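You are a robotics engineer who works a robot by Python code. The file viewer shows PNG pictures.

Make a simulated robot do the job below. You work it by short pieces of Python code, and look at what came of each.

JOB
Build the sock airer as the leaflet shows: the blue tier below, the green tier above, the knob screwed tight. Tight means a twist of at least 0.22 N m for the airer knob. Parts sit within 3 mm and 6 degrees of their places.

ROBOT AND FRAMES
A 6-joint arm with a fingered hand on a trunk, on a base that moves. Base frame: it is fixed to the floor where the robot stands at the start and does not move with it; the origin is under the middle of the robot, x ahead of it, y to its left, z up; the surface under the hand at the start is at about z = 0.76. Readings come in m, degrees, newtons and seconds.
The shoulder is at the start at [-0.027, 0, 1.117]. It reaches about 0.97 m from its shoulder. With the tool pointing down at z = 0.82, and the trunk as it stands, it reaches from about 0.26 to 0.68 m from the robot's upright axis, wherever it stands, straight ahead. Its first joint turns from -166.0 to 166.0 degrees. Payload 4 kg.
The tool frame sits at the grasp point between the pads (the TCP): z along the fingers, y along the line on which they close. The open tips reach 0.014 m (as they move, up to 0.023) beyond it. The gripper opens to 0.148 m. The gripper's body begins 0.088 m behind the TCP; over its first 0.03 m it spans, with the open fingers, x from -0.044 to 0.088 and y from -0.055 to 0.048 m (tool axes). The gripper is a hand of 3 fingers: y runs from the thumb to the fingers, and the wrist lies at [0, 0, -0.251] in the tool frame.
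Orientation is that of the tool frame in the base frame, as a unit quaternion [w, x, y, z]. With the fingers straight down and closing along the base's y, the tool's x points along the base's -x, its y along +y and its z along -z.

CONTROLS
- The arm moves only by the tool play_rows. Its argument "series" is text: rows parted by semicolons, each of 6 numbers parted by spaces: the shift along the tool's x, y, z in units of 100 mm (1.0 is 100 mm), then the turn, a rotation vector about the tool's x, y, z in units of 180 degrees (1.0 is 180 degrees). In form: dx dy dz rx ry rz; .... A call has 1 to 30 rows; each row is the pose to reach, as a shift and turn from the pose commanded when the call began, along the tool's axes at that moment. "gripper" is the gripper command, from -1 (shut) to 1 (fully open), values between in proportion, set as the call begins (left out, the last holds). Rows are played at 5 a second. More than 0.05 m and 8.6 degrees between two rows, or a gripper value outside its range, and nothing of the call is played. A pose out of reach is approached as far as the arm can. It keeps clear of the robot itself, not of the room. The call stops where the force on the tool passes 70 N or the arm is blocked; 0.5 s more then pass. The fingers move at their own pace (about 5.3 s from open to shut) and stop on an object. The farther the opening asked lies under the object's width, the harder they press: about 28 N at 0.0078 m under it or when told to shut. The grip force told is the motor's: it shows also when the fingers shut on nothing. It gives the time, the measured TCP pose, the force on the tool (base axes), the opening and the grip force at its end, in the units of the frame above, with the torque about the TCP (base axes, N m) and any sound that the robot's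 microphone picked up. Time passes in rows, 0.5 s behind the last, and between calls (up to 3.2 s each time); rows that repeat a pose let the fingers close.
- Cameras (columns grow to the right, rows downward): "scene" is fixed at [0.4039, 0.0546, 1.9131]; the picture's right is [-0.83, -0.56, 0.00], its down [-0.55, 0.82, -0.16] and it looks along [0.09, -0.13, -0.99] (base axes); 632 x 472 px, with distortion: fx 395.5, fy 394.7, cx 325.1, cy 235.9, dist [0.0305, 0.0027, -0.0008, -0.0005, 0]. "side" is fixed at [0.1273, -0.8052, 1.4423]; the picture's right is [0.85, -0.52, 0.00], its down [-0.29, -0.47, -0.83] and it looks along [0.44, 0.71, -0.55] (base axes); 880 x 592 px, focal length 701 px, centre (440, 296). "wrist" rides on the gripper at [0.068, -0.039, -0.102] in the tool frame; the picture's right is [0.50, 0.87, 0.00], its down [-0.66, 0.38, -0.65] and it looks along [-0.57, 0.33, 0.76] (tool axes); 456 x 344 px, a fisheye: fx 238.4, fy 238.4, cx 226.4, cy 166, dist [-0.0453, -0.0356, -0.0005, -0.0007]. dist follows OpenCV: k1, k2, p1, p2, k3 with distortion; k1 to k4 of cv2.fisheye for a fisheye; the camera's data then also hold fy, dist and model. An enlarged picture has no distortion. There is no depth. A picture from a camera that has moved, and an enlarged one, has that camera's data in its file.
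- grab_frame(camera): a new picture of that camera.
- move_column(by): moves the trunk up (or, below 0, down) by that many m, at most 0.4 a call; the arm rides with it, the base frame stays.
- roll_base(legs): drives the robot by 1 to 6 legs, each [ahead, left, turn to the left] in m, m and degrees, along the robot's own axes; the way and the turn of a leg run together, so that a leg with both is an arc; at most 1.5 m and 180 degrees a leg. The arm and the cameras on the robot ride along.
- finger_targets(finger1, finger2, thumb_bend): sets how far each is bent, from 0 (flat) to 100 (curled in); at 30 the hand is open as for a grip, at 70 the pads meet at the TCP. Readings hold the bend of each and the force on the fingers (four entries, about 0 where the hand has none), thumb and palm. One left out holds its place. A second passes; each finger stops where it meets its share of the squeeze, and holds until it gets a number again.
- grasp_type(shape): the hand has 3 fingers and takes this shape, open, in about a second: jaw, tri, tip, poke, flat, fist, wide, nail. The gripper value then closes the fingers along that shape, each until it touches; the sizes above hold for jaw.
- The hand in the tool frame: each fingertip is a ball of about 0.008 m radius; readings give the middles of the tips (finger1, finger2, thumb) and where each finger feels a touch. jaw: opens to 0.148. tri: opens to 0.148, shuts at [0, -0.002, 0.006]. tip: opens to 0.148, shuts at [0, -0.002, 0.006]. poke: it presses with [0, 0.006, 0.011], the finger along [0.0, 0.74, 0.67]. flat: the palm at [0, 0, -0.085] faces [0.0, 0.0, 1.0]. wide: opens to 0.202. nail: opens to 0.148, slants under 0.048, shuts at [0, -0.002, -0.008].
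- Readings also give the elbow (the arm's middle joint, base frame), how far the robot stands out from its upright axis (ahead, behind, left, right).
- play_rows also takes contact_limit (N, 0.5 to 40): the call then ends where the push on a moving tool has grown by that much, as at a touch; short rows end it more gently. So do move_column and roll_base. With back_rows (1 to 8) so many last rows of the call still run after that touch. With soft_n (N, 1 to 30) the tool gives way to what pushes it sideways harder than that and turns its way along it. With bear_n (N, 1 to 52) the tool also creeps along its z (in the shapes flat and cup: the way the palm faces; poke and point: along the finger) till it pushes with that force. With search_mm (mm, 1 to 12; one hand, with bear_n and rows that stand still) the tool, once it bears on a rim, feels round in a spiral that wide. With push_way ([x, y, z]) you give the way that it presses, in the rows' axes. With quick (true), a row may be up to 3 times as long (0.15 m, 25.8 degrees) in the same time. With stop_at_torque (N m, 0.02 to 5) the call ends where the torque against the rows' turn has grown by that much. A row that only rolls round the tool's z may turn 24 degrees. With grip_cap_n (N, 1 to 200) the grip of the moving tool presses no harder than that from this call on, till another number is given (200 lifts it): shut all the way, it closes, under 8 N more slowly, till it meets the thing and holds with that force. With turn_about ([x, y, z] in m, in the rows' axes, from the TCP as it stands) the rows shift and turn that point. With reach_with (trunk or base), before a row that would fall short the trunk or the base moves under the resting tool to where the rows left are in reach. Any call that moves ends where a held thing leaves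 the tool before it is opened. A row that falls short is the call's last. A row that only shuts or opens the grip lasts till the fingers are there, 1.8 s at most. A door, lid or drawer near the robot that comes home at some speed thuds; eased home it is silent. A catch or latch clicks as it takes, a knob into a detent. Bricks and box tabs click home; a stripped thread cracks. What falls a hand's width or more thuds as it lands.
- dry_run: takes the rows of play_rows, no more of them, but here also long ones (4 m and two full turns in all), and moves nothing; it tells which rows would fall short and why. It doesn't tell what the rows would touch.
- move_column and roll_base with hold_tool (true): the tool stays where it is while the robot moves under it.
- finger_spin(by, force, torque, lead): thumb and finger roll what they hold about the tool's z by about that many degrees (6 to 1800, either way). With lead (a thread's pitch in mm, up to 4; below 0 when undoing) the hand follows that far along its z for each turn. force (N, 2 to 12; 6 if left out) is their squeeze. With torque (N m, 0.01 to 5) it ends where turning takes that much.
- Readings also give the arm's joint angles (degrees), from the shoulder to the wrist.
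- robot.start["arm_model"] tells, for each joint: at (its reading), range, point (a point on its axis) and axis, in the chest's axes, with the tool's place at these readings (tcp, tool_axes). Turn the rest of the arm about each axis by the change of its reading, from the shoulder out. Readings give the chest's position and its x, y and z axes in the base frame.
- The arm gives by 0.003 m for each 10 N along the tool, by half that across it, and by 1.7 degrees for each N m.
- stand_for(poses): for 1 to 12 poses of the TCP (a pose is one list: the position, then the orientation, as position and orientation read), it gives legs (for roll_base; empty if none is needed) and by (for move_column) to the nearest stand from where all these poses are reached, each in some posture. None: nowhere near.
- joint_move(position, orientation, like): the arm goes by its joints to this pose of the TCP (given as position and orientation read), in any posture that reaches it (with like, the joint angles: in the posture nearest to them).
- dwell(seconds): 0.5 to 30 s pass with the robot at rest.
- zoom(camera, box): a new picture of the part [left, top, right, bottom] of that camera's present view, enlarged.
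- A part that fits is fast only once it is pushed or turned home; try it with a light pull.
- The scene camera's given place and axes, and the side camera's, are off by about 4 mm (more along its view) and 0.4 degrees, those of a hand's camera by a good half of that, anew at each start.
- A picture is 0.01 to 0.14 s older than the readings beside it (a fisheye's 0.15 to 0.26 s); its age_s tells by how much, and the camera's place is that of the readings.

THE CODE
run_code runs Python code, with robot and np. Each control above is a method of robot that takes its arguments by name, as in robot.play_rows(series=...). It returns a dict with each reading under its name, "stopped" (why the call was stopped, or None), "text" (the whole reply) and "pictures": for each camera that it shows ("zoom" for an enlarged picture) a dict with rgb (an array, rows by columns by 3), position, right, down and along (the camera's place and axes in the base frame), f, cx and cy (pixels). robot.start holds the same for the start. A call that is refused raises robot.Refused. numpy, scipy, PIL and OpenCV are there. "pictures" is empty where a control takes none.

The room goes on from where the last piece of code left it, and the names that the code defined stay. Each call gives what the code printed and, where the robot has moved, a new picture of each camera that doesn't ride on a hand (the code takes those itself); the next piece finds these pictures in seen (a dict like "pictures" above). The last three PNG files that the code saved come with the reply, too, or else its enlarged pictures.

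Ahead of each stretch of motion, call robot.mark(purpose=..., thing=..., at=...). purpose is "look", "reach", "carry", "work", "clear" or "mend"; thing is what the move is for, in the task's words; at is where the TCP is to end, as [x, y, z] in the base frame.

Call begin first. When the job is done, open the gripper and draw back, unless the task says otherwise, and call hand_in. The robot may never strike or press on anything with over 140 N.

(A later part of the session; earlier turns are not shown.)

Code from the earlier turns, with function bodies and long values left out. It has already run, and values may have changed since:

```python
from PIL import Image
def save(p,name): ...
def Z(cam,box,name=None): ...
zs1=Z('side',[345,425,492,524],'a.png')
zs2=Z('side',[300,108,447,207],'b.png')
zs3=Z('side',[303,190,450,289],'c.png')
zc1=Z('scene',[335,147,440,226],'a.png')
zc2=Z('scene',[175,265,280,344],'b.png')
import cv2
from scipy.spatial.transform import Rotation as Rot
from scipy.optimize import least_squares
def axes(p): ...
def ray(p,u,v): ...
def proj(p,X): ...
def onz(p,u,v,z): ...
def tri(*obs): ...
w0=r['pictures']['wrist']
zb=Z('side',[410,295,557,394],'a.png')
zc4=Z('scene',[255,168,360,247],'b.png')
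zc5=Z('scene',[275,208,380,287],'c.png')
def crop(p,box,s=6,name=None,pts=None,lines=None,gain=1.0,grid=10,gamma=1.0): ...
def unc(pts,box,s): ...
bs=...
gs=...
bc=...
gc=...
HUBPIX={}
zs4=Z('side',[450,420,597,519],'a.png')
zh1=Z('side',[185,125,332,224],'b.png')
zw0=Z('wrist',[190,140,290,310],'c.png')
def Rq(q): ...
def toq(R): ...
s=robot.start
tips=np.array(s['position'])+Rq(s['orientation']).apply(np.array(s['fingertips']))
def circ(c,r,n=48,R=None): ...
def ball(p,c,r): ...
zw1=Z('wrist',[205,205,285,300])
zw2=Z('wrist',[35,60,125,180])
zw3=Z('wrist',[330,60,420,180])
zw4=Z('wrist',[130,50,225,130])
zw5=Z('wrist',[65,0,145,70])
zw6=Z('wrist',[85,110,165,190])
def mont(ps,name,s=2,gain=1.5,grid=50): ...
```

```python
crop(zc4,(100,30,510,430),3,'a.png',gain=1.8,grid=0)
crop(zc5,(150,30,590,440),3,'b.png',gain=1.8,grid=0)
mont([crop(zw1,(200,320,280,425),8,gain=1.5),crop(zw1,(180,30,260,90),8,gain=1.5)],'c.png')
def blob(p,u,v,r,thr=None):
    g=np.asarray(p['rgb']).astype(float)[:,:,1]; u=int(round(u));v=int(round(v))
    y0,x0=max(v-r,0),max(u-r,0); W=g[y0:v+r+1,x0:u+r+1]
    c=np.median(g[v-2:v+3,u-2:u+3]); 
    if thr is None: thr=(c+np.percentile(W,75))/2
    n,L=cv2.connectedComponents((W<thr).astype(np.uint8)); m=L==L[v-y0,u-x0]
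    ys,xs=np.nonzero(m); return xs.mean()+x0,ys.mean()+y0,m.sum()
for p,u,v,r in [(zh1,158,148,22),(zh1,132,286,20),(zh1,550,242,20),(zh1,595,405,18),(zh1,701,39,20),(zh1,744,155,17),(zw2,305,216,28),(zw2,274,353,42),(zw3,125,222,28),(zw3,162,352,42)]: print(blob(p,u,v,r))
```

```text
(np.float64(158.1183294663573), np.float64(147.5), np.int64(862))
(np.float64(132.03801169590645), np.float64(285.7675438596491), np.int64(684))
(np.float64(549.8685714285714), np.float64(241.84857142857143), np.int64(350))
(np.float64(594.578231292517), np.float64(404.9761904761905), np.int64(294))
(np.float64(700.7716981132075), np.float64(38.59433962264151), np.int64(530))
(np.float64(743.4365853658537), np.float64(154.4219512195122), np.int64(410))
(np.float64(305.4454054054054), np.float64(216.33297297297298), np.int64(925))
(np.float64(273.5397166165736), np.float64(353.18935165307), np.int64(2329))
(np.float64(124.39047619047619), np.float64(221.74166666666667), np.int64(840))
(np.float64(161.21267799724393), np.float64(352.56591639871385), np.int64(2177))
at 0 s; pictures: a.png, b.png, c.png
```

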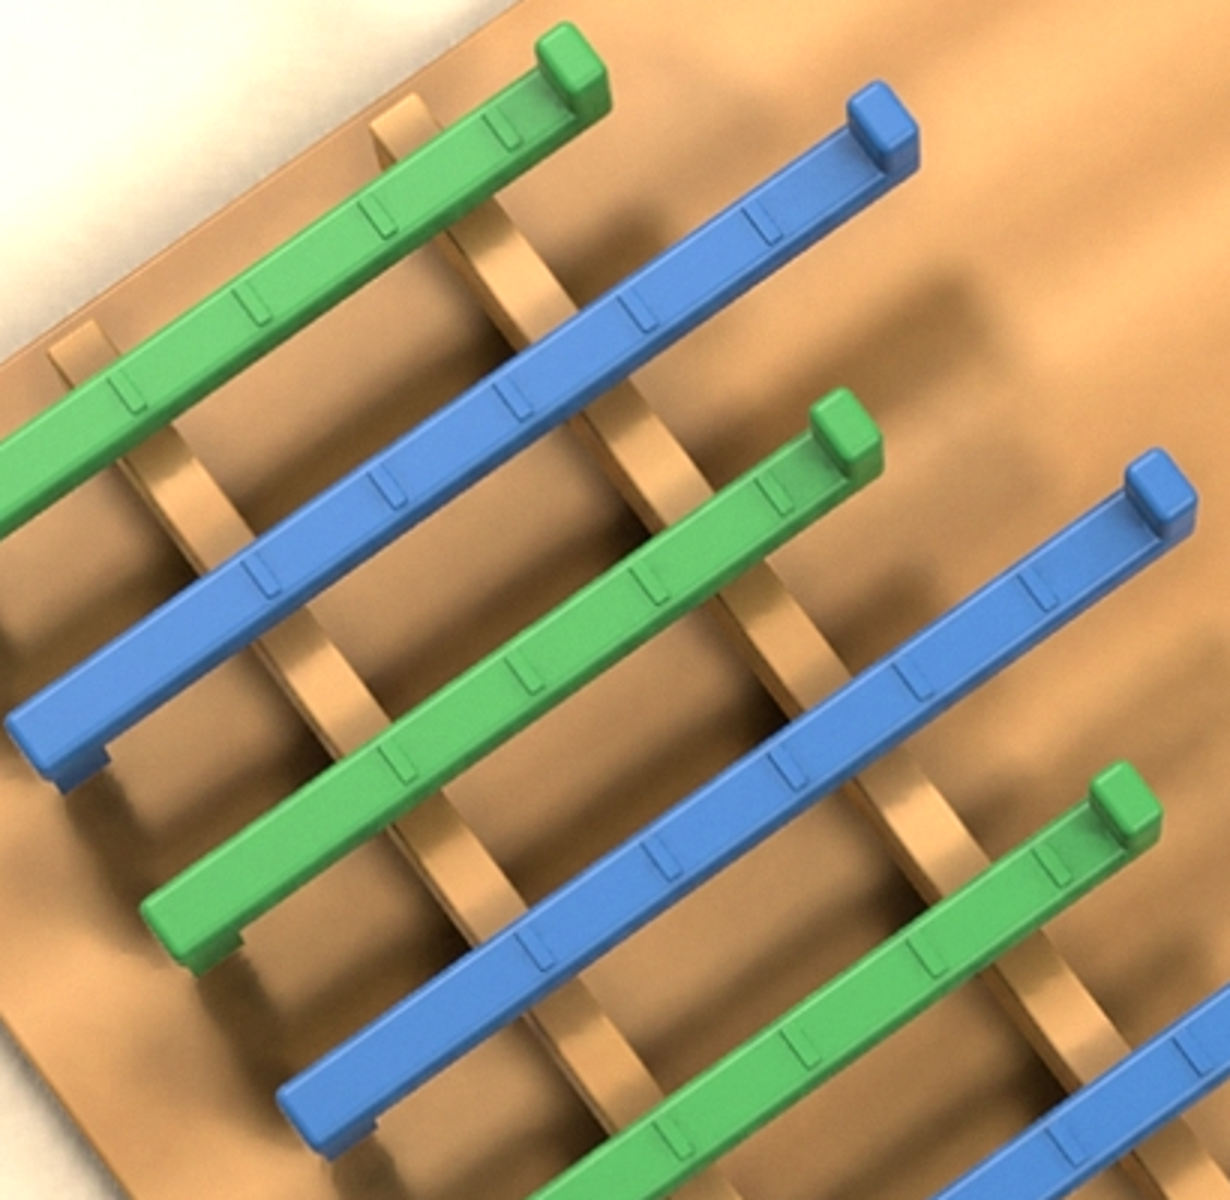

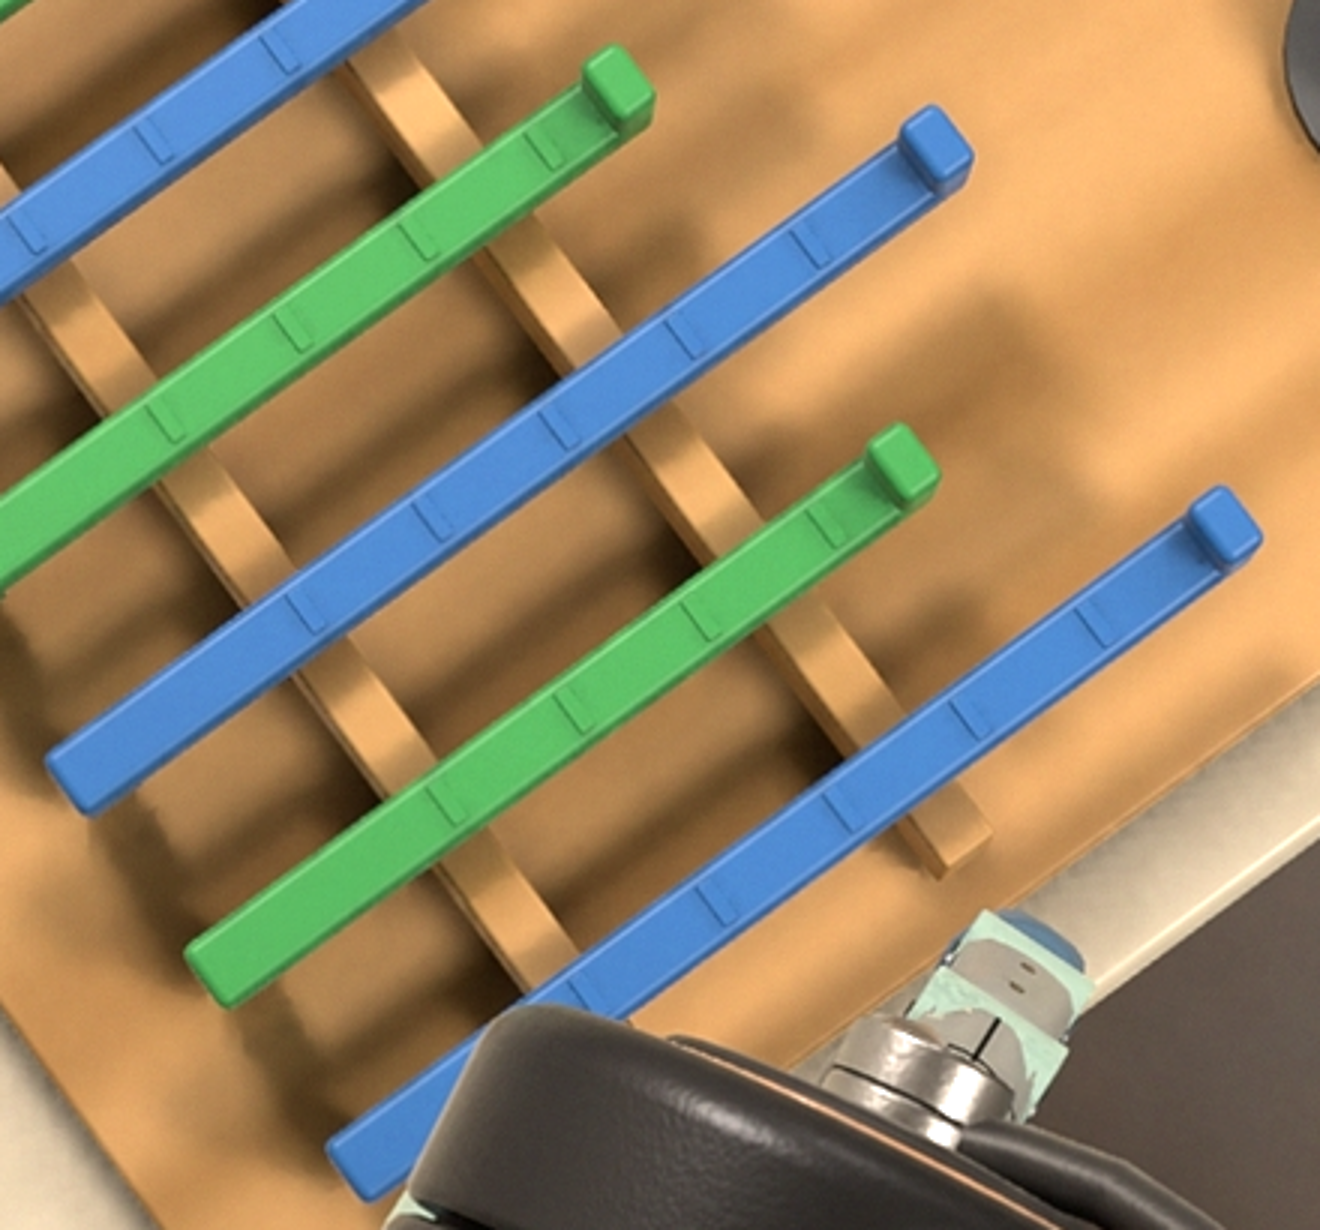

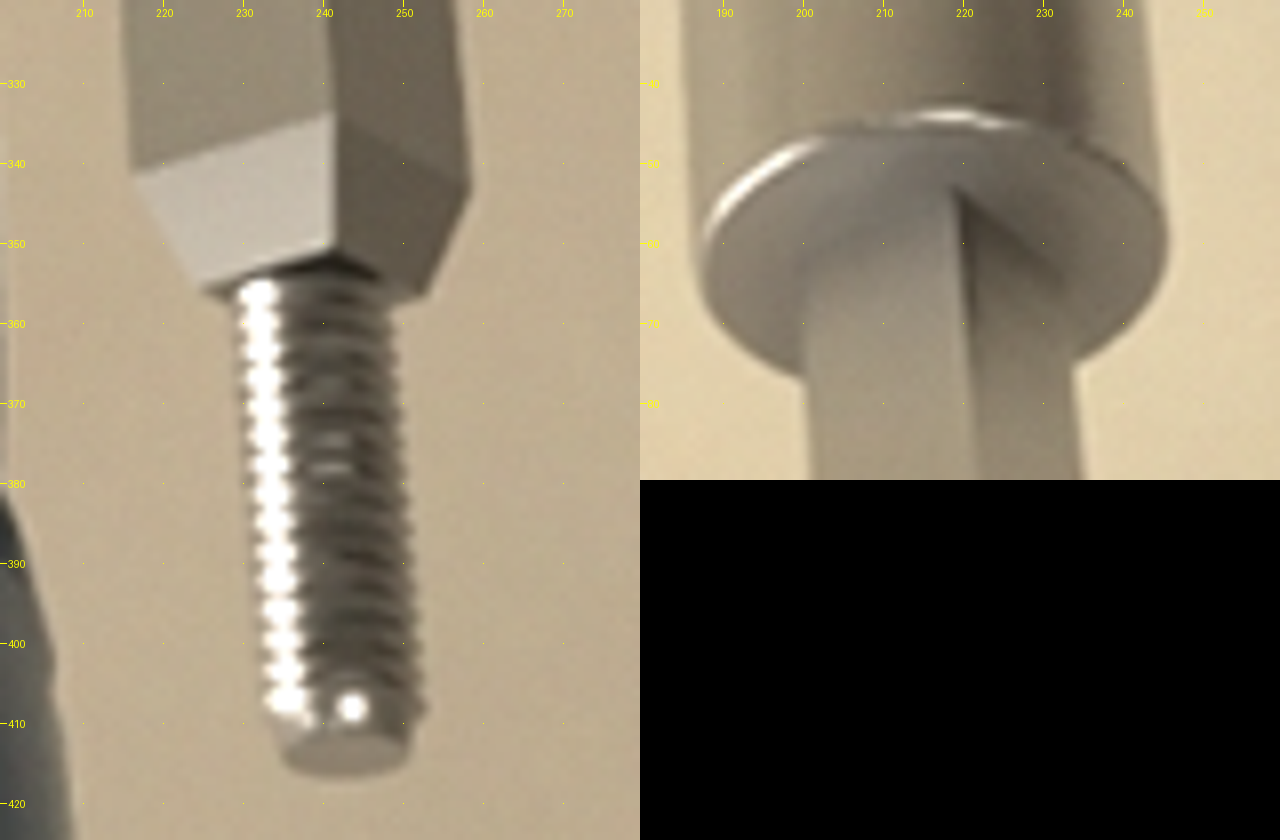

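```python
PAR={}; PRI={}; OBS=[]; EXTRA=[]
def addp(n,v,sig=None):
    PAR[n]=np.atleast_1d(np.array(v,float))
    if sig is not None: PRI[n]=(PAR[n].copy(),np.ones(len(PAR[n]))*np.array(sig,float))
d2r=np.pi/180
addp('scene',np.zeros(6),[.004,.004,.006]+[.4*d2r]*3); addp('side',np.zeros(6),[.004,.004,.006]+[.4*d2r]*3); addp('wrist',np.zeros(6),[.0022,.0022,.003]+[.25*d2r]*3)
def camname(p):
    if abs(p['position'][2]-1.9131)<1e-3: return 'scene'
    if abs(p['position'][1]+0.8052)<1e-3: return 'side'
    return 'wrist'
def rv(v): return cv2.Rodrigues(np.array(v,float))[0]
def fix(p,P=None):
    P=P or PAR; c=P[camname(p)]
    if '_A' not in p: p['_A']=axes(p)
    A=p['_A']; q={k:v for k,v in p.items() if k!='_A'}
    pos=np.array(p['position'])+A.T@c[:3]; A2=(A.T@rv(c[3:])).T
    if 'pose' in p and p['pose'] in P:
        e=P[p['pose']]; pos=pos+e[:3]; A2=(rv(e[3:])@A2.T).T
    q['position']=pos; q['right'],q['down'],q['along']=A2; return q
def rz(a): c,s=np.cos(a),np.sin(a); return np.array([[c,-s,0],[s,c,0],[0,0,1.]])
def body(n,loc): return lambda P: P[n][:3]+rz(P[n][3])@(loc(P) if callable(loc) else np.array(loc,float))
def ob(p,uv,f,sig=0.7,tag=''): OBS.append((p,np.array(uv,float),f,sig,tag))
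def solve(show=True,free=None):
    ks=free or list(PAR); idx=np.cumsum([0]+[len(PAR[k]) for k in ks])
    def un(x): 
        P=dict(PAR); P.update({k:x[idx[i]:idx[i+1]] for i,k in enumerate(ks)}); return P
    def res(x):
        P=un(x); C={}; R=[]
        for p,uv,f,sig,tag in OBS:
            if id(p) not in C:
                q=fix(p,P); C[id(p)]=(q['position'],np.array([q['right'],q['down'],q['along']]))
            o,A=C[id(p)]; c=A@(f(P)-o)
            R+= [(p['cx']+p['f']*c[0]/c[2]-uv[0])/sig,(p['cy']+p['f']*c[1]/c[2]-uv[1])/sig]
        for k,(m,s) in PRI.items(): R+=list((P[k]-m)/s)
        for g in EXTRA: R+=list(np.atleast_1d(g(P)))
        return np.array(R)
    x0=np.concatenate([PAR[k] for k in ks]); S=least_squares(res,x0,x_scale='jac',loss='soft_l1',f_scale=2,max_nfev=40)
    PAR.update(un(S.x)); sd=np.sqrt(np.diag(np.linalg.pinv(S.jac.T@S.jac,rcond=1e-14))); SD={k:sd[idx[i]:idx[i+1]] for i,k in enumerate(ks)}
    r=S.fun[:2*len(OBS)].reshape(-1,2); print('rms',np.sqrt((r**2).mean()))
    for (p,uv,f,sig,tag),e in zip(OBS,r):
        if np.abs(e).max()>3: print('  out',camname(p),tag,uv,e*sig)
    if show:
        for k in (ks if show is True else show): print(k,PAR[k],'+-',SD[k])
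# post
addp('post',[0.617,0.224,0.888,68.4*d2r]); addp('postdim',[0.006,0.130,0.135,0.154,0.004],[.0001,.002,.002,.002,.001])
cA,cB,cC=(-1,-1),(-1,1),(1,1)
def pc(c,lev): return body('post',lambda P:np.array([c[0]*P['postdim'][0 if lev<2 else 4],c[1]*P['postdim'][0 if lev<2 else 4],0 if lev==0 else P['postdim'][lev]]))
tipf=pc((0,0),3)
for uv,f in [((254.3,228.8),pc(cA,0)),((269,252),pc(cB,0)),((246.3,267.8),pc(cC,0)),((160,231.8),pc(cA,1)),((176.5,258.3),pc(cB,1)),((149.5,276.5),pc(cC,1)),((133.5,256),tipf),((165,257.5),pc(cB,2))]: ob(zc2,uv,f,tag='post')
ob(zs3,(445.5,91.2),pc(cA,0),tag='post');ob(zs3,(406,94.3),pc(cB,0),tag='post')
for uv,f in [((441.3,162.3),pc(cA,1)),((399.5,164.7),pc(cB,1)),((413.3,71.5),tipf),((404.7,144.7),pc(cB,2)),((432.7,143.2),pc(cA,2))]: ob(zs2,uv,f,tag='post')
for uv,f in [((216,341.5),pc(cA,1)),((241.3,333.5),pc(cB,1)),((258.5,343.2),pc(cC,1)),((241.3,350.5),pc(cB,2)),((242.7,413.5),tipf),((219,52.8),pc(cB,0))]: ob(zw1,uv,f,tag='post')
# hubs
addp('hubB',[0.43,-0.33,0.803,54*d2r]); addp('hubG',[0.36,-0.296,0.803,31.2*d2r]); addp('hubr',[0.0193],.0005)
def sock(n,k): return body(n,lambda P:rz(k*np.pi/2)@np.array([P['hubr'][0],0,0]))
for nm,p,n in [('bs',zs1,'hubB'),('gs',zs1,'hubG'),('bc',zc1,'hubB'),('gc',zc1,'hubG')]:
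    for k,v in HUBPIX[nm].items():
        uv=np.mean(v,0); cands=[body(n,[0,0,0])]+[sock(n,j) for j in range(4)]
        f=min(cands,key=lambda f:np.linalg.norm(proj(p,f(PAR))[0]-uv)); ob(p,uv,f,0.5,n)
EXTRA.append(lambda P:(P['hubB'][2]-P['hubG'][2])/0.0001)
addp('knob',[0.4058,-0.2386,0.8062]); addp('spacer',[0.5165,-0.3634,0.8469])
pt=lambda n:(lambda P:P[n][:3])
ob(zc1,(281,399.5),pt('knob'),1,'knob');ob(zs1,(281,105),pt('knob'),1.5,'knob');ob(zw5,(121,125.5),pt('knob'),1.5,'knob')
ob(zc1,(239,41),pt('spacer'),1,'sp');ob(zs4,(455.5,166),pt('spacer'),1,'sp')
# arms: origin at rib 1 centre (top), x toward the hook
addp('armz',[0.81]); addp('rib',[0.024],.001)
RIB=[(zc4,(100,30),3,{7:[(127,396),(251,305),(377,217),(503,130)],6:[(261,577),(388,489),(513,401),(637,312),(762,224)],5:[(398,764),(524,674),(650,584),(774,494)],4:[(533,949),(661,859),(788,769),(914,680),(1038,591)],3:[(672,1139),(800,1047),(927,956),(1052,866)]}),
(zc5,(150,30),3,{4:[(27,233),(153,143),(281,52)],3:[(166,423),(293,331),(419,240),(545,150)],2:[(306,612),(433,519),(561,428),(686,337),(812,246)],1:[(446,804),(574,712),(701,620),(826,527)],0:[None,(717,905),(843,812),(969,718),(1095,625)]}),
(zw4,(-456,0),2,{0:[(1320,189),(1199,60)],1:[(1179,338),(1059,222),(929,97)],2:[(1051,475),(933,369)],3:[(934,600)]}),
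(zw6,(-456,0),2,{3:[(1402,30)],4:[(1290,153),(1166,59)],5:[(1186,266),(1064,178)],6:[(1089,369)]}),
(zw5,(0,0),2,{0:[None,None,(897,706),(823,629),(744,547)],1:[None,(889,861),(823,797),(752,727)],2:[None,None,(758,878),(689,815),(613,748)]})]
def armpt(i,loc): return lambda P: np.array([P['arm%d'%i][0],P['arm%d'%i][1],P['armz'][0]])+rz(P['arm%d'%i][2])@(loc(P) if callable(loc) else np.array(loc,float))
def ribf(i,j): return armpt(i,lambda P:np.array([j*P['rib'][0],0,0]))
for i in range(8): addp('arm%d'%i,[0.42+0.035*i,-0.04-0.013*i,-110*d2r])
for p,box,s_,D in RIB:
    for i,L in D.items():
        for j,q in enumerate(L):
            if q: ob(p,unc([q],box,s_)[0],ribf(i,j),0.8,'arm%d'%i)
# finger joint discs at bend 30
addp('pip',[0.073,0.011,-0.045],.01); addp('dip',[0.081,0.01,-0.012],.01)
addp('p0',np.zeros(6),[.0003]*3+[.07*d2r]*3)
for p in (zw1,zw2,zw3,zw4,zw5,zw6,zw0): p['pose']='p0'
CAMT=np.array([0.0680,-0.0393,-0.102])
A0=axes(w0); 
a_=np.arcsin(0.756); AT=np.array([[0.5,np.sqrt(.75),0],[-np.sqrt(.75)*np.sin(a_),0.5*np.sin(a_),-np.cos(a_)],[-np.sqrt(.75)*np.cos(a_),0.5*np.cos(a_),np.sin(a_)]])
R0=A0.T@AT; print(R0); T0=np.array(s['position'])
def disc(joint,az,side): return lambda P: T0+P['p0'][:3]+R0@rz(az*d2r)@(P[joint]*np.array([1,side,1]))
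DISC=[(zh1,(158.1,147.5),('pip',30,-1)),(zh1,(132,285.8),('dip',30,-1)),(zh1,(549.9,241.8),('pip',-90,1)),(zh1,(594.6,405),('dip',-90,1)),(zh1,(700.8,38.6),('pip',150,1)),(zh1,(743.4,154.4),('dip',150,1)),
(zw2,(305.4,216.3),('dip',-90,1)),(zw2,(273.5,353.2),('pip',-90,1)),(zw3,(124.4,221.7),('dip',30,-1)),(zw3,(161.2,352.6),('pip',30,-1))]
for p,uv,a in DISC: ob(p,uv,disc(*a),1.5 if p is zh1 else 4,'disc')
solve()
print(r.keys())
```

```text
[[-1.      0.0004 -0.001 ]
 [ 0.0004  1.      0.0007]
 [ 0.001   0.0007 -1.    ]]
rms 0.32075289449970407
scene [-0.0029 -0.0015 -0.0024 -0.003  -0.0056  0.0002] +- [0.0019 0.0014 0.0037 0.0012 0.0017 0.0023]
side [ 0.0001 -0.002   0.0056 -0.0017  0.0071  0.0032] +- [0.0023 0.0025 0.0039 0.0019 0.0021 0.0014]
wrist [-0.0001 -0.0003  0.0013 -0.0011  0.0026 -0.0007] +- [0.0004 0.0014 0.0016 0.002  0.0023 0.0021]
post [0.6332 0.2289 0.8809 1.1973] +- [0.0012 0.0012 0.0028 0.0119]
postdim [0.006  0.1308 0.1358 0.1554 0.004 ] +- [0.0001 0.0006 0.0006 0.0007 0.0001]
hubB [ 0.4417 -0.3265  0.7971  0.9373] +- [0.001  0.0017 0.0028 0.0034]
hubG [ 0.3687 -0.2919  0.7971  0.5404] +- [0.0009 0.0016 0.0028 0.0034]
hubr [0.0194] +- [0.0001]
knob [ 0.4134 -0.2345  0.801 ] +- [0.0008 0.0014 0.0028]
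spacer [ 0.5245 -0.3597  0.8408] +- [0.0012 0.0019 0.0027]
armz [0.8054] +- [0.003]
rib [0.0248] +- [0.0001]
arm0 [ 0.4426 -0.024  -1.9127] +- [0.0006 0.0007 0.0044]
arm1 [ 0.4783 -0.0371 -1.9152] +- [0.0006 0.0008 0.0053]
arm2 [ 0.5139 -0.05   -1.9167] +- [0.0008 0.0008 0.0043]
arm3 [ 0.5495 -0.0628 -1.9176] +- [0.0009 0.0009 0.0049]
arm4 [ 0.5851 -0.0755 -1.9188] +- [0.001  0.001  0.0046]
arm5 [ 0.6205 -0.0882 -1.9138] +- [0.0012 0.0011 0.0068]
arm6 [ 0.6561 -0.1011 -1.9175] +- [0.0013 0.0011 0.0051]
arm7 [ 0.6915 -0.1139 -1.9136] +- [0.0015 0.0012 0.0078]
pip [ 0.066   0.0091 -0.0469] +- [0.0004 0.0003 0.0022]
dip [ 0.0777  0.0082 -0.0151] +- [0.0004 0.0003 0.0022]
p0 [-0.     -0.     -0.      0.0001 -0.      0.0002] +- [0.0003 0.0003 0.0003 0.0012 0.0012 0.0012]
Traceback (most recent call last):
  File "code14", line 93, in <module>
    print(r.keys())
          ^^^^^^
AttributeError: 'int' object has no attribute 'keys'
at 0 s; pictures: none, as the robot has not moved
```

```python
def Rdown(psi):
    c,s_=np.cos(psi*d2r),np.sin(psi*d2r); return Rot.from_matrix(np.array([[c,s_,0],[s_,-c,0],[0,0,-1.]]))
px,py=PAR['post'][:2]
poses=[[0.4417,-0.3265,0.80]+toq(Rdown(144)),[0.5245,-0.36,0.84]+toq(Rdown(120)),[px,py,1.10]+toq(Rdown(158)),[0.685,-0.13,0.81]+toq(Rdown(70)),[0.435,-0.045,0.81]+toq(Rdown(70))]
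for d,z in [(68.5,0.96),(-21.5,0.96),(23.5,1.07),(-66.5,1.07),(113.5,1.07)]:
    poses.append([px+0.085*np.cos(d*d2r),py+0.085*np.sin(d*d2r),z]+toq(Rdown(d+180)))
poses=[[float(v) for v in p] for p in poses]
print(robot.stand_for(poses=poses[:-1])['text']); print(robot.stand_for(poses=poses)['text'])
zr=Z('scene',[340,260,632,472]); crop(zr,(0,0,632,472),2,'a.png',gain=1.6,grid=50)
zr2=Z('side',[0,340,340,592]); crop(zr2,(0,0,880,592),1,'b.png',gain=1.8,grid=50)
AM=robot.start['arm_model']
def fk(q,chest,CA):
    R=np.eye(3);t=np.zeros(3)
    for i in range(7):
        a=np.array(AM['axis'][i]); 
        if not a.any(): continue
        Ri=rv(a/np.linalg.norm(a)*(q[i]-AM['at'][i])*d2r); p=np.array(AM['point'][i]); t=t+R@(p-Ri@p); R=R@Ri
    CA=np.array(CA).T
    return np.array(chest)+CA@(t+R@np.array(AM['tcp'])), CA@R@np.array(AM['tool_axes']).T
def ik(pos,psi,base):
    Rb=rz(base[2]*d2r); chest=np.array([base[0],base[1],0])+Rb@np.array([-0.057,0.0004,1.1211]); CA=(Rb@np.array(s['chest axes']).T).T
    az=np.degrees(np.arctan2(pos[1]-chest[1],pos[0]-chest[0]))
    q0=np.array(AM['at']); q0[0]=-(az-base[2]); q0[6]=90.6+az-psi
    def f(q):
        p,R=fk(q,chest,CA); return np.r_[(p-pos)*10,(Rot.from_matrix(R)*Rdown(psi).inv()).as_rotvec(),q[2]]
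    S=least_squares(f,q0); return np.round(S.x,0),round(S.cost,5)
print(fk(AM['at'],s['chest position'],s['chest axes']))
```

```text
legs: [[0.225, 0.15, 0.0]]
by: 0.0
legs: [[0.225, 0.075, 0.0]]
by: -0.1
(array([0.3944, 0.0467, 1.0539]), array([[-0.9999,  0.0001, -0.    ],
       [ 0.0001,  1.    ,  0.    ],
       [-0.    , -0.    , -0.9999]]))
at 0 s; pictures: scene, side, a.png, b.png
```

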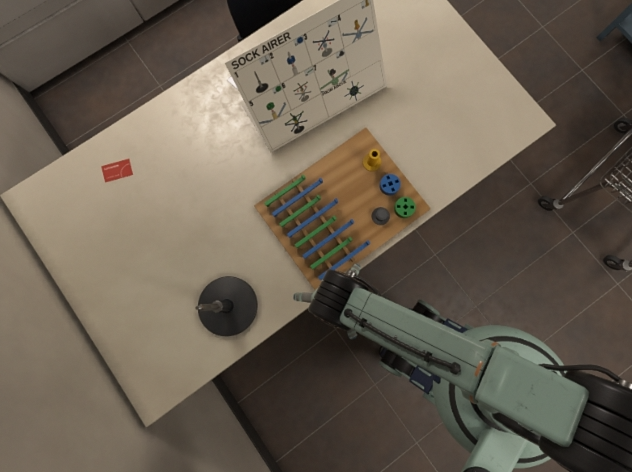

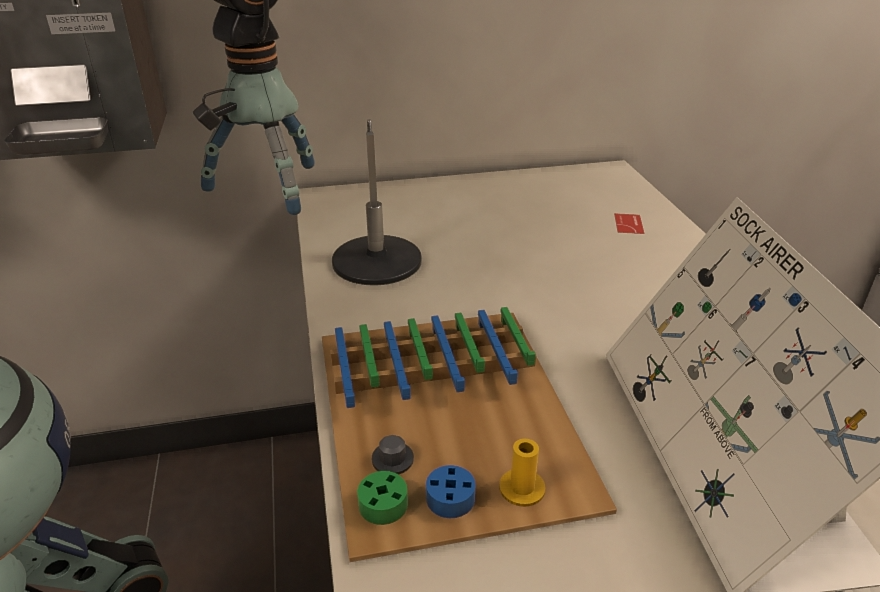

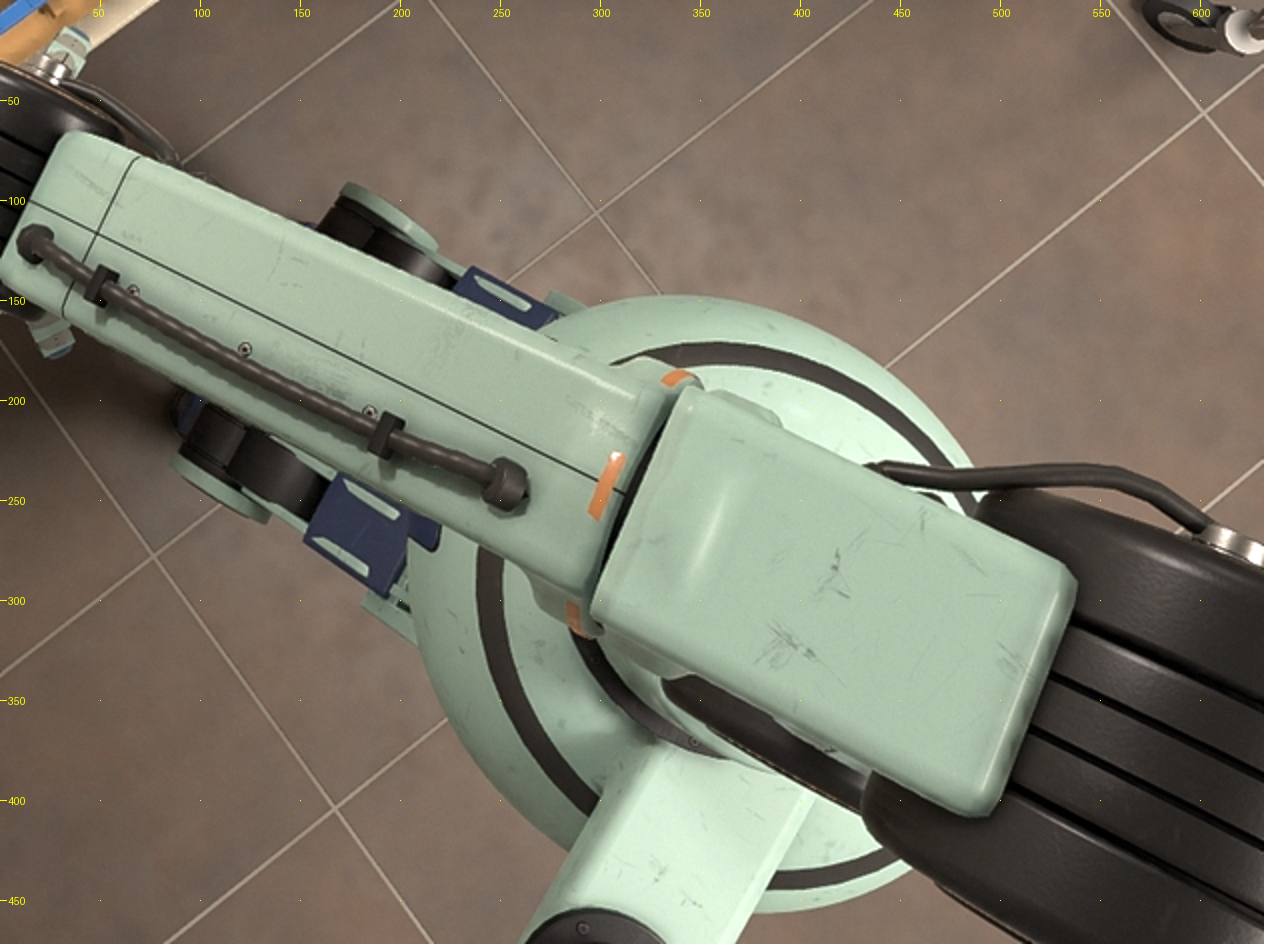

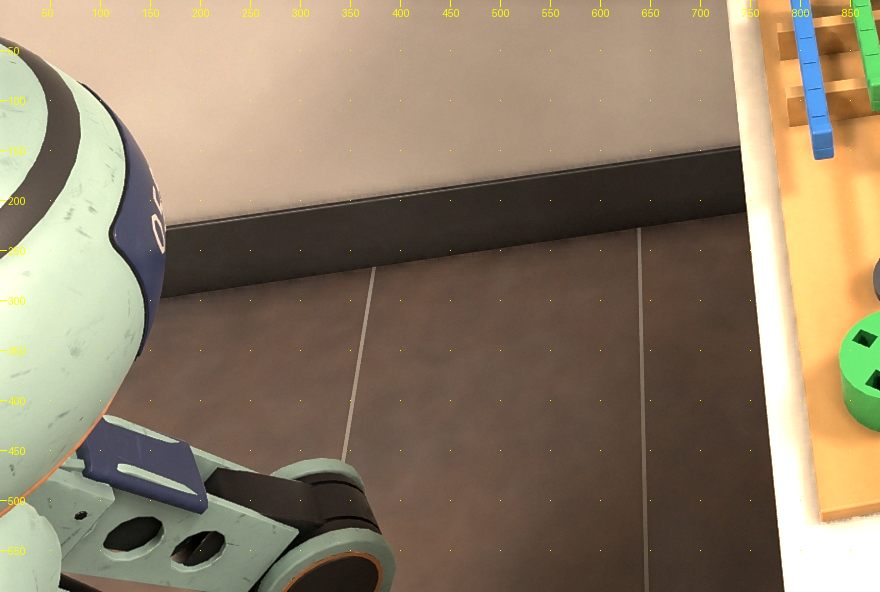

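```python
print('knee',tri((zr,195,108),(zr2,335,585)))
tg={'hubB':([0.4417,-0.3265,0.80],54),'hubG':([0.3687,-0.292,0.80],76),'spacer':([0.5245,-0.36,0.84],70),'post':([px,py,1.10],158),'arm7':([0.685,-0.13,0.81],70),'arm0':([0.435,-0.045,0.81],70)}
for d,z in [(68.5,0.95),(-21.5,0.95),(158.5,0.95),(-111.5,.95),(23.5,1.06),(-66.5,1.06),(113.5,1.06),(-156.5,1.06)]:
    psi=(d+180+90)%360-90
    tg[d]=([px+0.085*np.cos(d*d2r),py+0.085*np.sin(d*d2r),z],psi)
for base in [(0.16,0.12,0),(0.2,0.15,0),(0.2,0.2,0),(0.2,0.2,-20),(0.22,0.22,-20)]:
    print(base,'edge',0.392-(base[0]*.9407-base[1]*.339))
    for k,(pos,psi) in tg.items(): print('  ',k,psi,*ik(np.array(pos),psi,base))
```

```text
knee (array([ 0.0972, -0.1171,  0.5935]), [array([-13.8,   2.5,   2.7]), array([13.8, -2.5, -2.7])])
(0.16, 0.12, 0) edge 0.282168
   hubB 54 [ 55.  48.  -0.  94.  12.  34. -28.] 0.0
   hubG 76 [ 59.  42.  -0. 109.  16.  26. -60.] 0.0
   spacer 70 [ 51.  52.   0.  74.   8.  49. -36.] 0.0
   post 158 [-13.  15.   0.  90.  -2.  67. -54.] 0.0
   arm7 70 [24. 51.  0. 78.  5. 44. -7.] 0.0
   arm0 70 [ 28.  29.   0. 135.  23.  10. -31.] 0.0
   68.5 248.5 [ -20.   32.    0.   88.   -3.   52. -137.] 0.0
   -21.5 158.5 [ -8.  34.  -0.  83.  -1.  55. -60.] 0.0
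   158.5 -21.5 [-19.  17.  -0. 115.  -4.  40. 133.] 0.0
   -111.5 68.5 [ -4.  20.  -0. 110.  -1.  42.  26.] 0.0
   23.5 203.5 [-15.  30.  -0.  72.  -2.  70. -98.] 0.0
   -66.5 113.5 [ -3.  20.  -0.  88.  -1.  64. -20.] 0.0
   113.5 -66.5 [-23.  16.  -0.  96.  -4.  61. 181.] 0.0
   -156.5 23.5 [-11.   5.   0. 111.  -2.  56.  78.] 0.0
(0.2, 0.15, 0) edge 0.25471
   hubB 54 [ 60.  49.  -0.  93.  12.  35. -34.] 0.0
   hubG 76 [ 65.  44.  -0. 107.  16.  27. -66.] 0.0
   spacer 70 [ 55.  52.   0.  74.   9.  49. -41.] 0.0
   post 158 [-11.   8.  -0. 100.  -2.  64. -57.] 0.0
   arm7 70 [ 29.  48.  -0.  84.   6.  41. -13.] 0.0
   arm0 70 [ 36.  29.   0. 138.  35.   8. -51.] 0.0
   68.5 248.5 [ -18.   26.   -0.  100.   -3.   47. -138.] 0.0
   -21.5 158.5 [ -5.  29.   0.  94.  -1.  50. -63.] 0.0
   158.5 -21.5 [-17.  12.   0. 124.  -4.  36. 131.] 0.0
   -111.5 68.5 [  0.  15.   0. 118.   0.  39.  21.] 0.0
   23.5 203.5 [ -13.   22.   -0.   85.   -2.   65. -100.] 0.0
   -66.5 113.5 [ -0.  14.  -0.  98.  -0.  60. -23.] 0.0
   113.5 -66.5 [-22.   9.  -0. 106.  -4.  57. 180.] 0.0
   -156.5 23.5 [ -7.  -1.  -0. 119.  -1.  54.  74.] 0.0
(0.2, 0.2, 0) edge 0.27166
   hubB 54 [ 62.  54.   0.  82.  11.  41. -34.] 0.0
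   hubG 76 [ 68.  48.   0.  97.  14.  33. -65.] 0.0
   spacer 70 [ 58.  59.   0.  60.   8.  57. -42.] 0.0
   post 158 [ -4.   7.   0. 101.  -1.  64. -64.] 0.0
   arm7 70 [ 33.  52.   0.  77.   6.  45. -17.] 0.0
   arm0 70 [ 43.  31.   0. 132.  27.  12. -48.] 0.0
   68.5 248.5 [ -13.   24.   -0.  103.   -2.   46. -144.] 0.0
   -21.5 158.5 [  0.  28.   0.  94.   0.  49. -69.] 0.0
   158.5 -21.5 [ -9.  10.  -0. 126.  -2.  35. 122.] 0.0
   -111.5 68.5 [  7.  16.   0. 117.   2.  39.  13.] 0.0
   23.5 203.5 [  -7.   21.    0.   87.   -1.   64. -106.] 0.0
   -66.5 113.5 [  6.  14.   0.  97.   1.  60. -30.] 0.0
   113.5 -66.5 [-15.   7.  -0. 109.  -3.  57. 173.] 0.0
   -156.5 23.5 [  1.  -1.   0. 120.   0.  54.  66.] 0.0
(0.2, 0.2, -20) edge 0.27166
   hubB 54 [ 43.  52.   0.  79.   8.  42. -33.] 0.0
   hubG 76 [ 48.  46.  -0.  95.  11.  34. -63.] 0.0
   spacer 70 [ 39.  59.   0.  57.   6.  58. -41.] 0.0
   post 158 [-24.   7.  -0. 101.  -4.  64. -62.] 0.0
   arm7 70 [ 14.  51.  -0.  76.   3.  45. -15.] 0.0
   arm0 70 [ 24.  30.   0. 131.  16.  12. -39.] 0.0
   68.5 248.5 [ -32.   25.    0.  103.   -6.   45. -142.] 0.0
   -21.5 158.5 [-19.  28.  -0.  95.  -4.  49. -67.] 0.0
   158.5 -21.5 [-29.  11.   0. 127.  -7.  35. 125.] 0.0
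   -111.5 68.5 [-12.  16.   0. 117.  -3.  39.  16.] 0.0
   23.5 203.5 [ -27.   21.    0.   87.   -4.   64. -105.] 0.0
   -66.5 113.5 [-14.  14.  -0.  97.  -2.  60. -28.] 0.0
   113.5 -66.5 [-35.   7.  -0. 110.  -6.  56. 175.] 0.0
   -156.5 23.5 [-19.  -1.   0. 120.  -3.  54.  68.] 0.0
(0.22, 0.22, -20) edge 0.259626
   hubB 54 [ 46.  54.  -0.  77.   8.  44. -35.] 0.0
   hubG 76 [ 51.  48.   0.  92.  11.  35. -66.] 0.0
   spacer 70 [ 41.  60.  -0.  54.   6.  60. -44.] 0.0
   post 158 [-22.   4.   0. 105.  -3.  63. -65.] 0.0
   arm7 70 [ 16.  51.   0.  77.   3.  45. -18.] 0.0
   arm0 70 [ 28.  30.   0. 131.  18.  12. -46.] 0.0
   68.5 248.5 [ -30.   22.   -0.  108.   -6.   43. -144.] 0.0
   -21.5 158.5 [-17.  26.   0.  99.  -3.  47. -69.] 0.0
   158.5 -21.5 [-26.   8.   0. 131.  -6.  34. 122.] 0.0
   -111.5 68.5 [ -9.  14.   0. 121.  -2.  38.  12.] 0.0
   23.5 203.5 [ -25.   18.    0.   93.   -4.   62. -107.] 0.0
   -66.5 113.5 [-11.  12.   0. 101.  -2.  59. -31.] 0.0
   113.5 -66.5 [-33.   4.   0. 114.  -5.  55. 172.] 0.0
   -156.5 23.5 [-16.  -4.  -0. 123.  -3.  53.  64.] 0.0
at 0 s; pictures: none, as the robot has not moved
```

```python
S0=fix(robot.start['pictures']['side']); C0=fix(robot.start['pictures']['scene'])
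a=onz(S0,75,462,0);b=onz(S0,312,430,0); print('wall foot',a,b)
n=np.array([-(b-a)[1],(b-a)[0],0]);n/=np.linalg.norm(n);dw=n@a;print(n,dw)
o,d=ray(S0,165,112); X=o+d*(dw-n@o)/(n@d); Y=onz(S0,152,148,X[2]); print(X,Y,n@Y, onz(S0,0,157,X[2]))
print('left knee',tri((fix(zr),112,232),(fix(zr2),335,560)))
print('edge',onz(C0,146,427,.76),onz(C0,555,125,.76))
print('leaflet',tri((C0,226,63),(S0,737,197)),tri((C0,273,152),(S0,607,358)),tri((C0,386,88),(S0,729,592)))
for base in [(0.17,0.15,-20)]:
    for k,(pos,psi) in tg.items(): print('  ',k,psi,*ik(np.array(pos),psi,base))
```

```text
wall foot [-0.0035  0.8674  0.    ] [0.5957 0.6391 0.    ]
[0.3561 0.9345 0.    ] 0.8092875245440001
[0.4005 0.7134 0.9507] [0.3302 0.5238 0.9507] 0.6070339317406017 [0.0883 0.6234 0.9507]
left knee (array([0.0786, 0.1166, 0.3427]), [array([ 6.6, -1.4, -1.5]), array([-6.6,  1.4,  1.5])])
edge [0.625  0.6135 0.76  ] [ 0.1267 -0.7717  0.76  ]
leaflet (array([ 0.9296, -0.2799,  1.027 ]), [array([ 0.2, -0.2,  0.2]), array([-0.2,  0.2, -0.2])]) (array([ 0.7932, -0.2216,  0.7664]), [array([ 0.8, -0.5,  0.4]), array([-0.8,  0.5, -0.4])]) (array([ 0.6208, -0.5862,  0.7725]), [array([ 1.8, -1.2,  1. ]), array([-1.8,  1.2, -1. ])])
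   hubB 54 [ 38.  49.  -0.  87.   8.  38. -28.] 0.0
   hubG 76 [ 43.  43.   0. 103.  11.  29. -59.] 0.0
   spacer 70 [ 34.  54.  -0.  66.   6.  53. -37.] 0.0
   post 158 [-30.  13.   0.  94.  -4.  66. -56.] 0.0
   arm7 70 [ 8. 51.  0. 76.  2. 45. -9.] 0.0
   arm0 70 [ 15.  29.   0. 133.  11.  11. -26.] 0.0
   68.5 248.5 [ -37.   30.   -0.   94.   -6.   50. -138.] 0.0
   -21.5 158.5 [-25.  33.   0.  87.  -4.  53. -62.] 0.0
   158.5 -21.5 [-35.  16.  -0. 119.  -7.  39. 132.] 0.0
   -111.5 68.5 [-19.  19.   0. 112.  -4.  41.  24.] 0.0
   23.5 203.5 [ -32.   27.    0.   78.   -5.   68. -100.] 0.0
   -66.5 113.5 [-20.  18.  -0.  91.  -3.  63. -22.] 0.0
   113.5 -66.5 [-40.  14.  -0. 101.  -6.  59. 180.] 0.0
   -156.5 23.5 [-27.   4.  -0. 114.  -4.  55.  76.] 0.0
at 0 s; pictures: none, as the robot has not moved
```

```python
ST={}
LOG=[]
def upd(r,show=True):
    global ST
    ST=r; LOG.append({k:v for k,v in r.items() if k!='pictures'})
    if show:
        R=Rq(r['orientation']).as_matrix()
        print('t',r['t'],'pos',r['position'],'psi %.2f'%np.degrees(np.arctan2(R[1,0],R[0,0])),'zax',R[:,2],'F',r['ft_force'],'T',r['wrist_torque'],'gap',r['finger_gap'],'gf',r['gripper_force'],'stop',r['stopped'])
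        known={'stopped','text','t','position','orientation','ft_force','wrist_torque','finger_gap','gripper_force','shape','bend','finger forces','fingertips','joint angles','elbow','trunk travel left (down, up)','robot x, y, heading','stands out','chest position','chest axes','pictures'}
        ex={k:v for k,v in r.items() if k not in known}
        if ex: print('   ',ex)
    return r
def mark(p,t,at): robot.mark(purpose=p,thing=t,at=[round(float(v),4) for v in at])
mark('reach','blue hub',[0.4417,-0.3265,0.803])
al=rz(7.5*d2r)@np.array([0.16,0.10,0])
r=upd(robot.roll_base(legs=[[round(al[0],3),round(al[1],3),-15]])); print(r['text'])
```

```text
t 2.1 pos [0.5567, 0.0405, 1.0536] psi 164.83 zax [ 0.  0. -1.] F [0.0, 0.1, -0.1] T [-0.01, 0.02, -0.02] gap 0.1475 gf 0.1 stop None
t: 2.1
position: [0.5567, 0.0405, 1.0536]
orientation: [0.0, 0.132, 0.991, 0.0]
ft_force: [0.0, 0.1, -0.1]
wrist_torque: [-0.01, 0.02, -0.02]
finger_gap: 0.1475
gripper_force: 0.1
shape: jaw
bend: [30.0, 30.0, 30.0]
finger forces: [0.1, 0.0, 0.0, 0.0, 0.1, 0.0]
fingertips: [[0.0707, 0.041, 0.0059], [-0.0717, 0.0406, 0.0058], [-0.0004, -0.0818, 0.0059]]
joint angles: [-6.8, 4.6, 0.0, 112.8, -1.2, 54.6, -82.6]
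elbow: [0.2556, 0.0817, 1.4736]
trunk travel left (down, up): [-0.267, 0.05]
robot x, y, heading: [0.1608, 0.1011, -15.1]
stands out: [0.477, 0.283, 0.354, 0.26]
chest position: [0.1088, 0.1137, 1.1211]
chest axes: [[0.9556, -0.2589, -0.1405], [0.2615, 0.9652, -0.0002], [0.1356, -0.0365, 0.9901]]
at 2 s; pictures: scene, side
```

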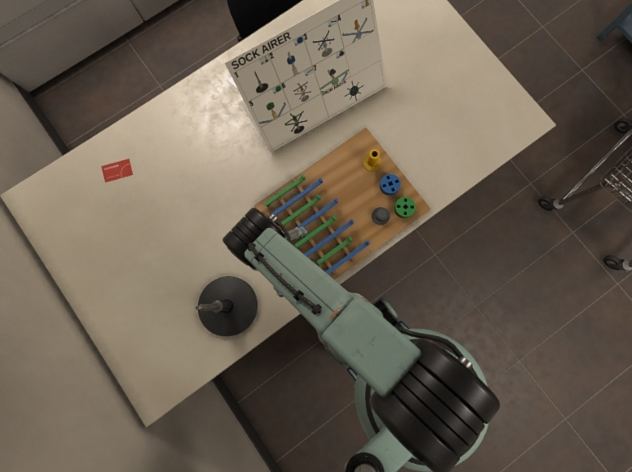

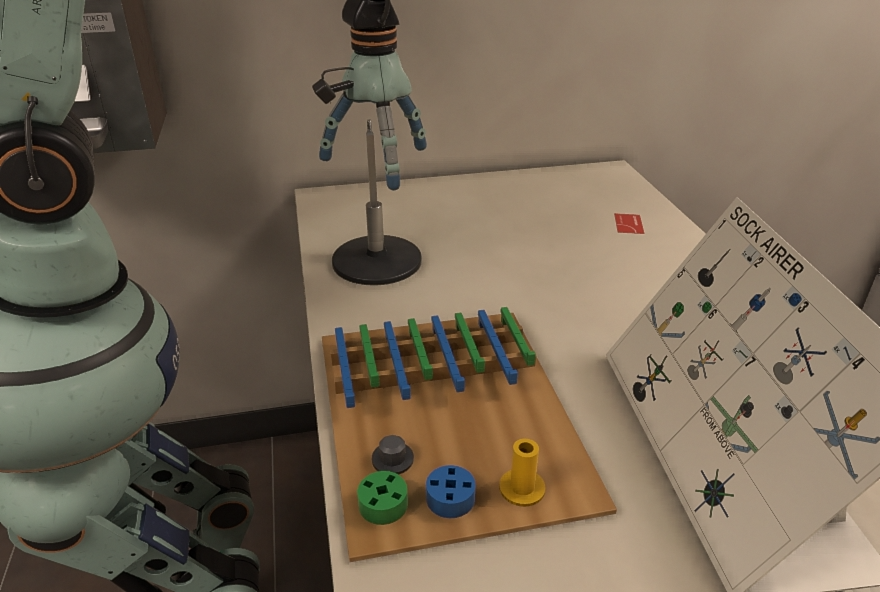

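```python
NP=[0]; POSES={}
def newpose():
    """register the present pose; returns full wrist picture"""
    NP[0]+=1; n='p%d'%NP[0]
    w=robot.grab_frame(camera='wrist')['pictures']['wrist']; w['pose']=n
    R=axes(w).T@AT
    POSES[n]=dict(R=R,T=np.array(ST['position']),w=w,st=ST)
    global CUR; CUR=n
    return w
def ZA(cam,X,size=None):
    if cam=='wrist':
        w=POSES[CUR]['w']; u,v=proj(fix(w),X)[0]; h=(size or 76)/2
        u=np.clip(u,h,456-h); v=np.clip(v,h,344-h)
        p=Z(cam,[int(u-h),int(v-h),int(u+h),int(v+h)]); p['pose']=CUR; return p
    b=robot.start['pictures'][cam]; u,v=proj(fix(b),X)[0]; H,W=b['rgb'].shape[:2]; w=(size or W/6)/2; h=w*H/W
    u=np.clip(u,w,W-w); v=np.clip(v,h,H-h)
    return Z(cam,[int(u-w),int(v-h),int(u+w),int(v+h)])
w1=newpose(); print(POSES[CUR]['R'].T@(w1['position']-POSES[CUR]['T']),POSES[CUR]['R'])
q1=ZA('wrist',tipf(PAR)-[0,0,0.02]); q2=ZA('wrist',PAR['post'][:3]); q3=ZA('wrist',ribf(2,0)(PAR)); q4=ZA('wrist',ribf(6,0)(PAR))
q5=ZA('side',np.array(ST['position'])+[0,0,0.03])
allrib=[ribf(i,j)(PAR) for i in range(8) for j in range(5-i%2)]
postpts=[pc(c,l)(PAR) for c in [(-1,-1),(-1,1),(1,1),(1,-1)] for l in (0,1)]+[tipf(PAR)]
def full(p,s=2,pts=None,lines=None,gain=1.5,grid=50):
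    return crop(p,(0,0,p['rgb'].shape[1],p['rgb'].shape[0]),s,pts=None if pts is None else proj(fix(p),pts),lines=None if lines is None else [proj(fix(p),L) for L in lines],gain=gain,grid=grid)
mont([full(q1,pts=postpts),full(q2,pts=postpts)],'a.png'); mont([full(q3,pts=allrib),full(q4,pts=allrib)],'b.png')
def disc2(n,joint,az,side):
    def f(P):
        e=P.get(n,np.zeros(6)); o=POSES[n]['w']['position']; R=POSES[n]['R']
        return o+e[:3]+rv(e[3:])@R@(rz(az*d2r)@(P[joint]*np.array([1,side,1]))-CAMT)
    return f
mont([full(q5,pts=[disc2('p1',*a)(PAR) for _,_,a in DISC[:6]])],'c.png')
```

```text
[ 0.0675 -0.0403 -0.103 ] [[-0.9648  0.2631 -0.0007]
 [ 0.2631  0.9648 -0.0005]
 [ 0.0005 -0.0006 -1.    ]]
at 2 s; pictures: a.png, b.png, c.png
```

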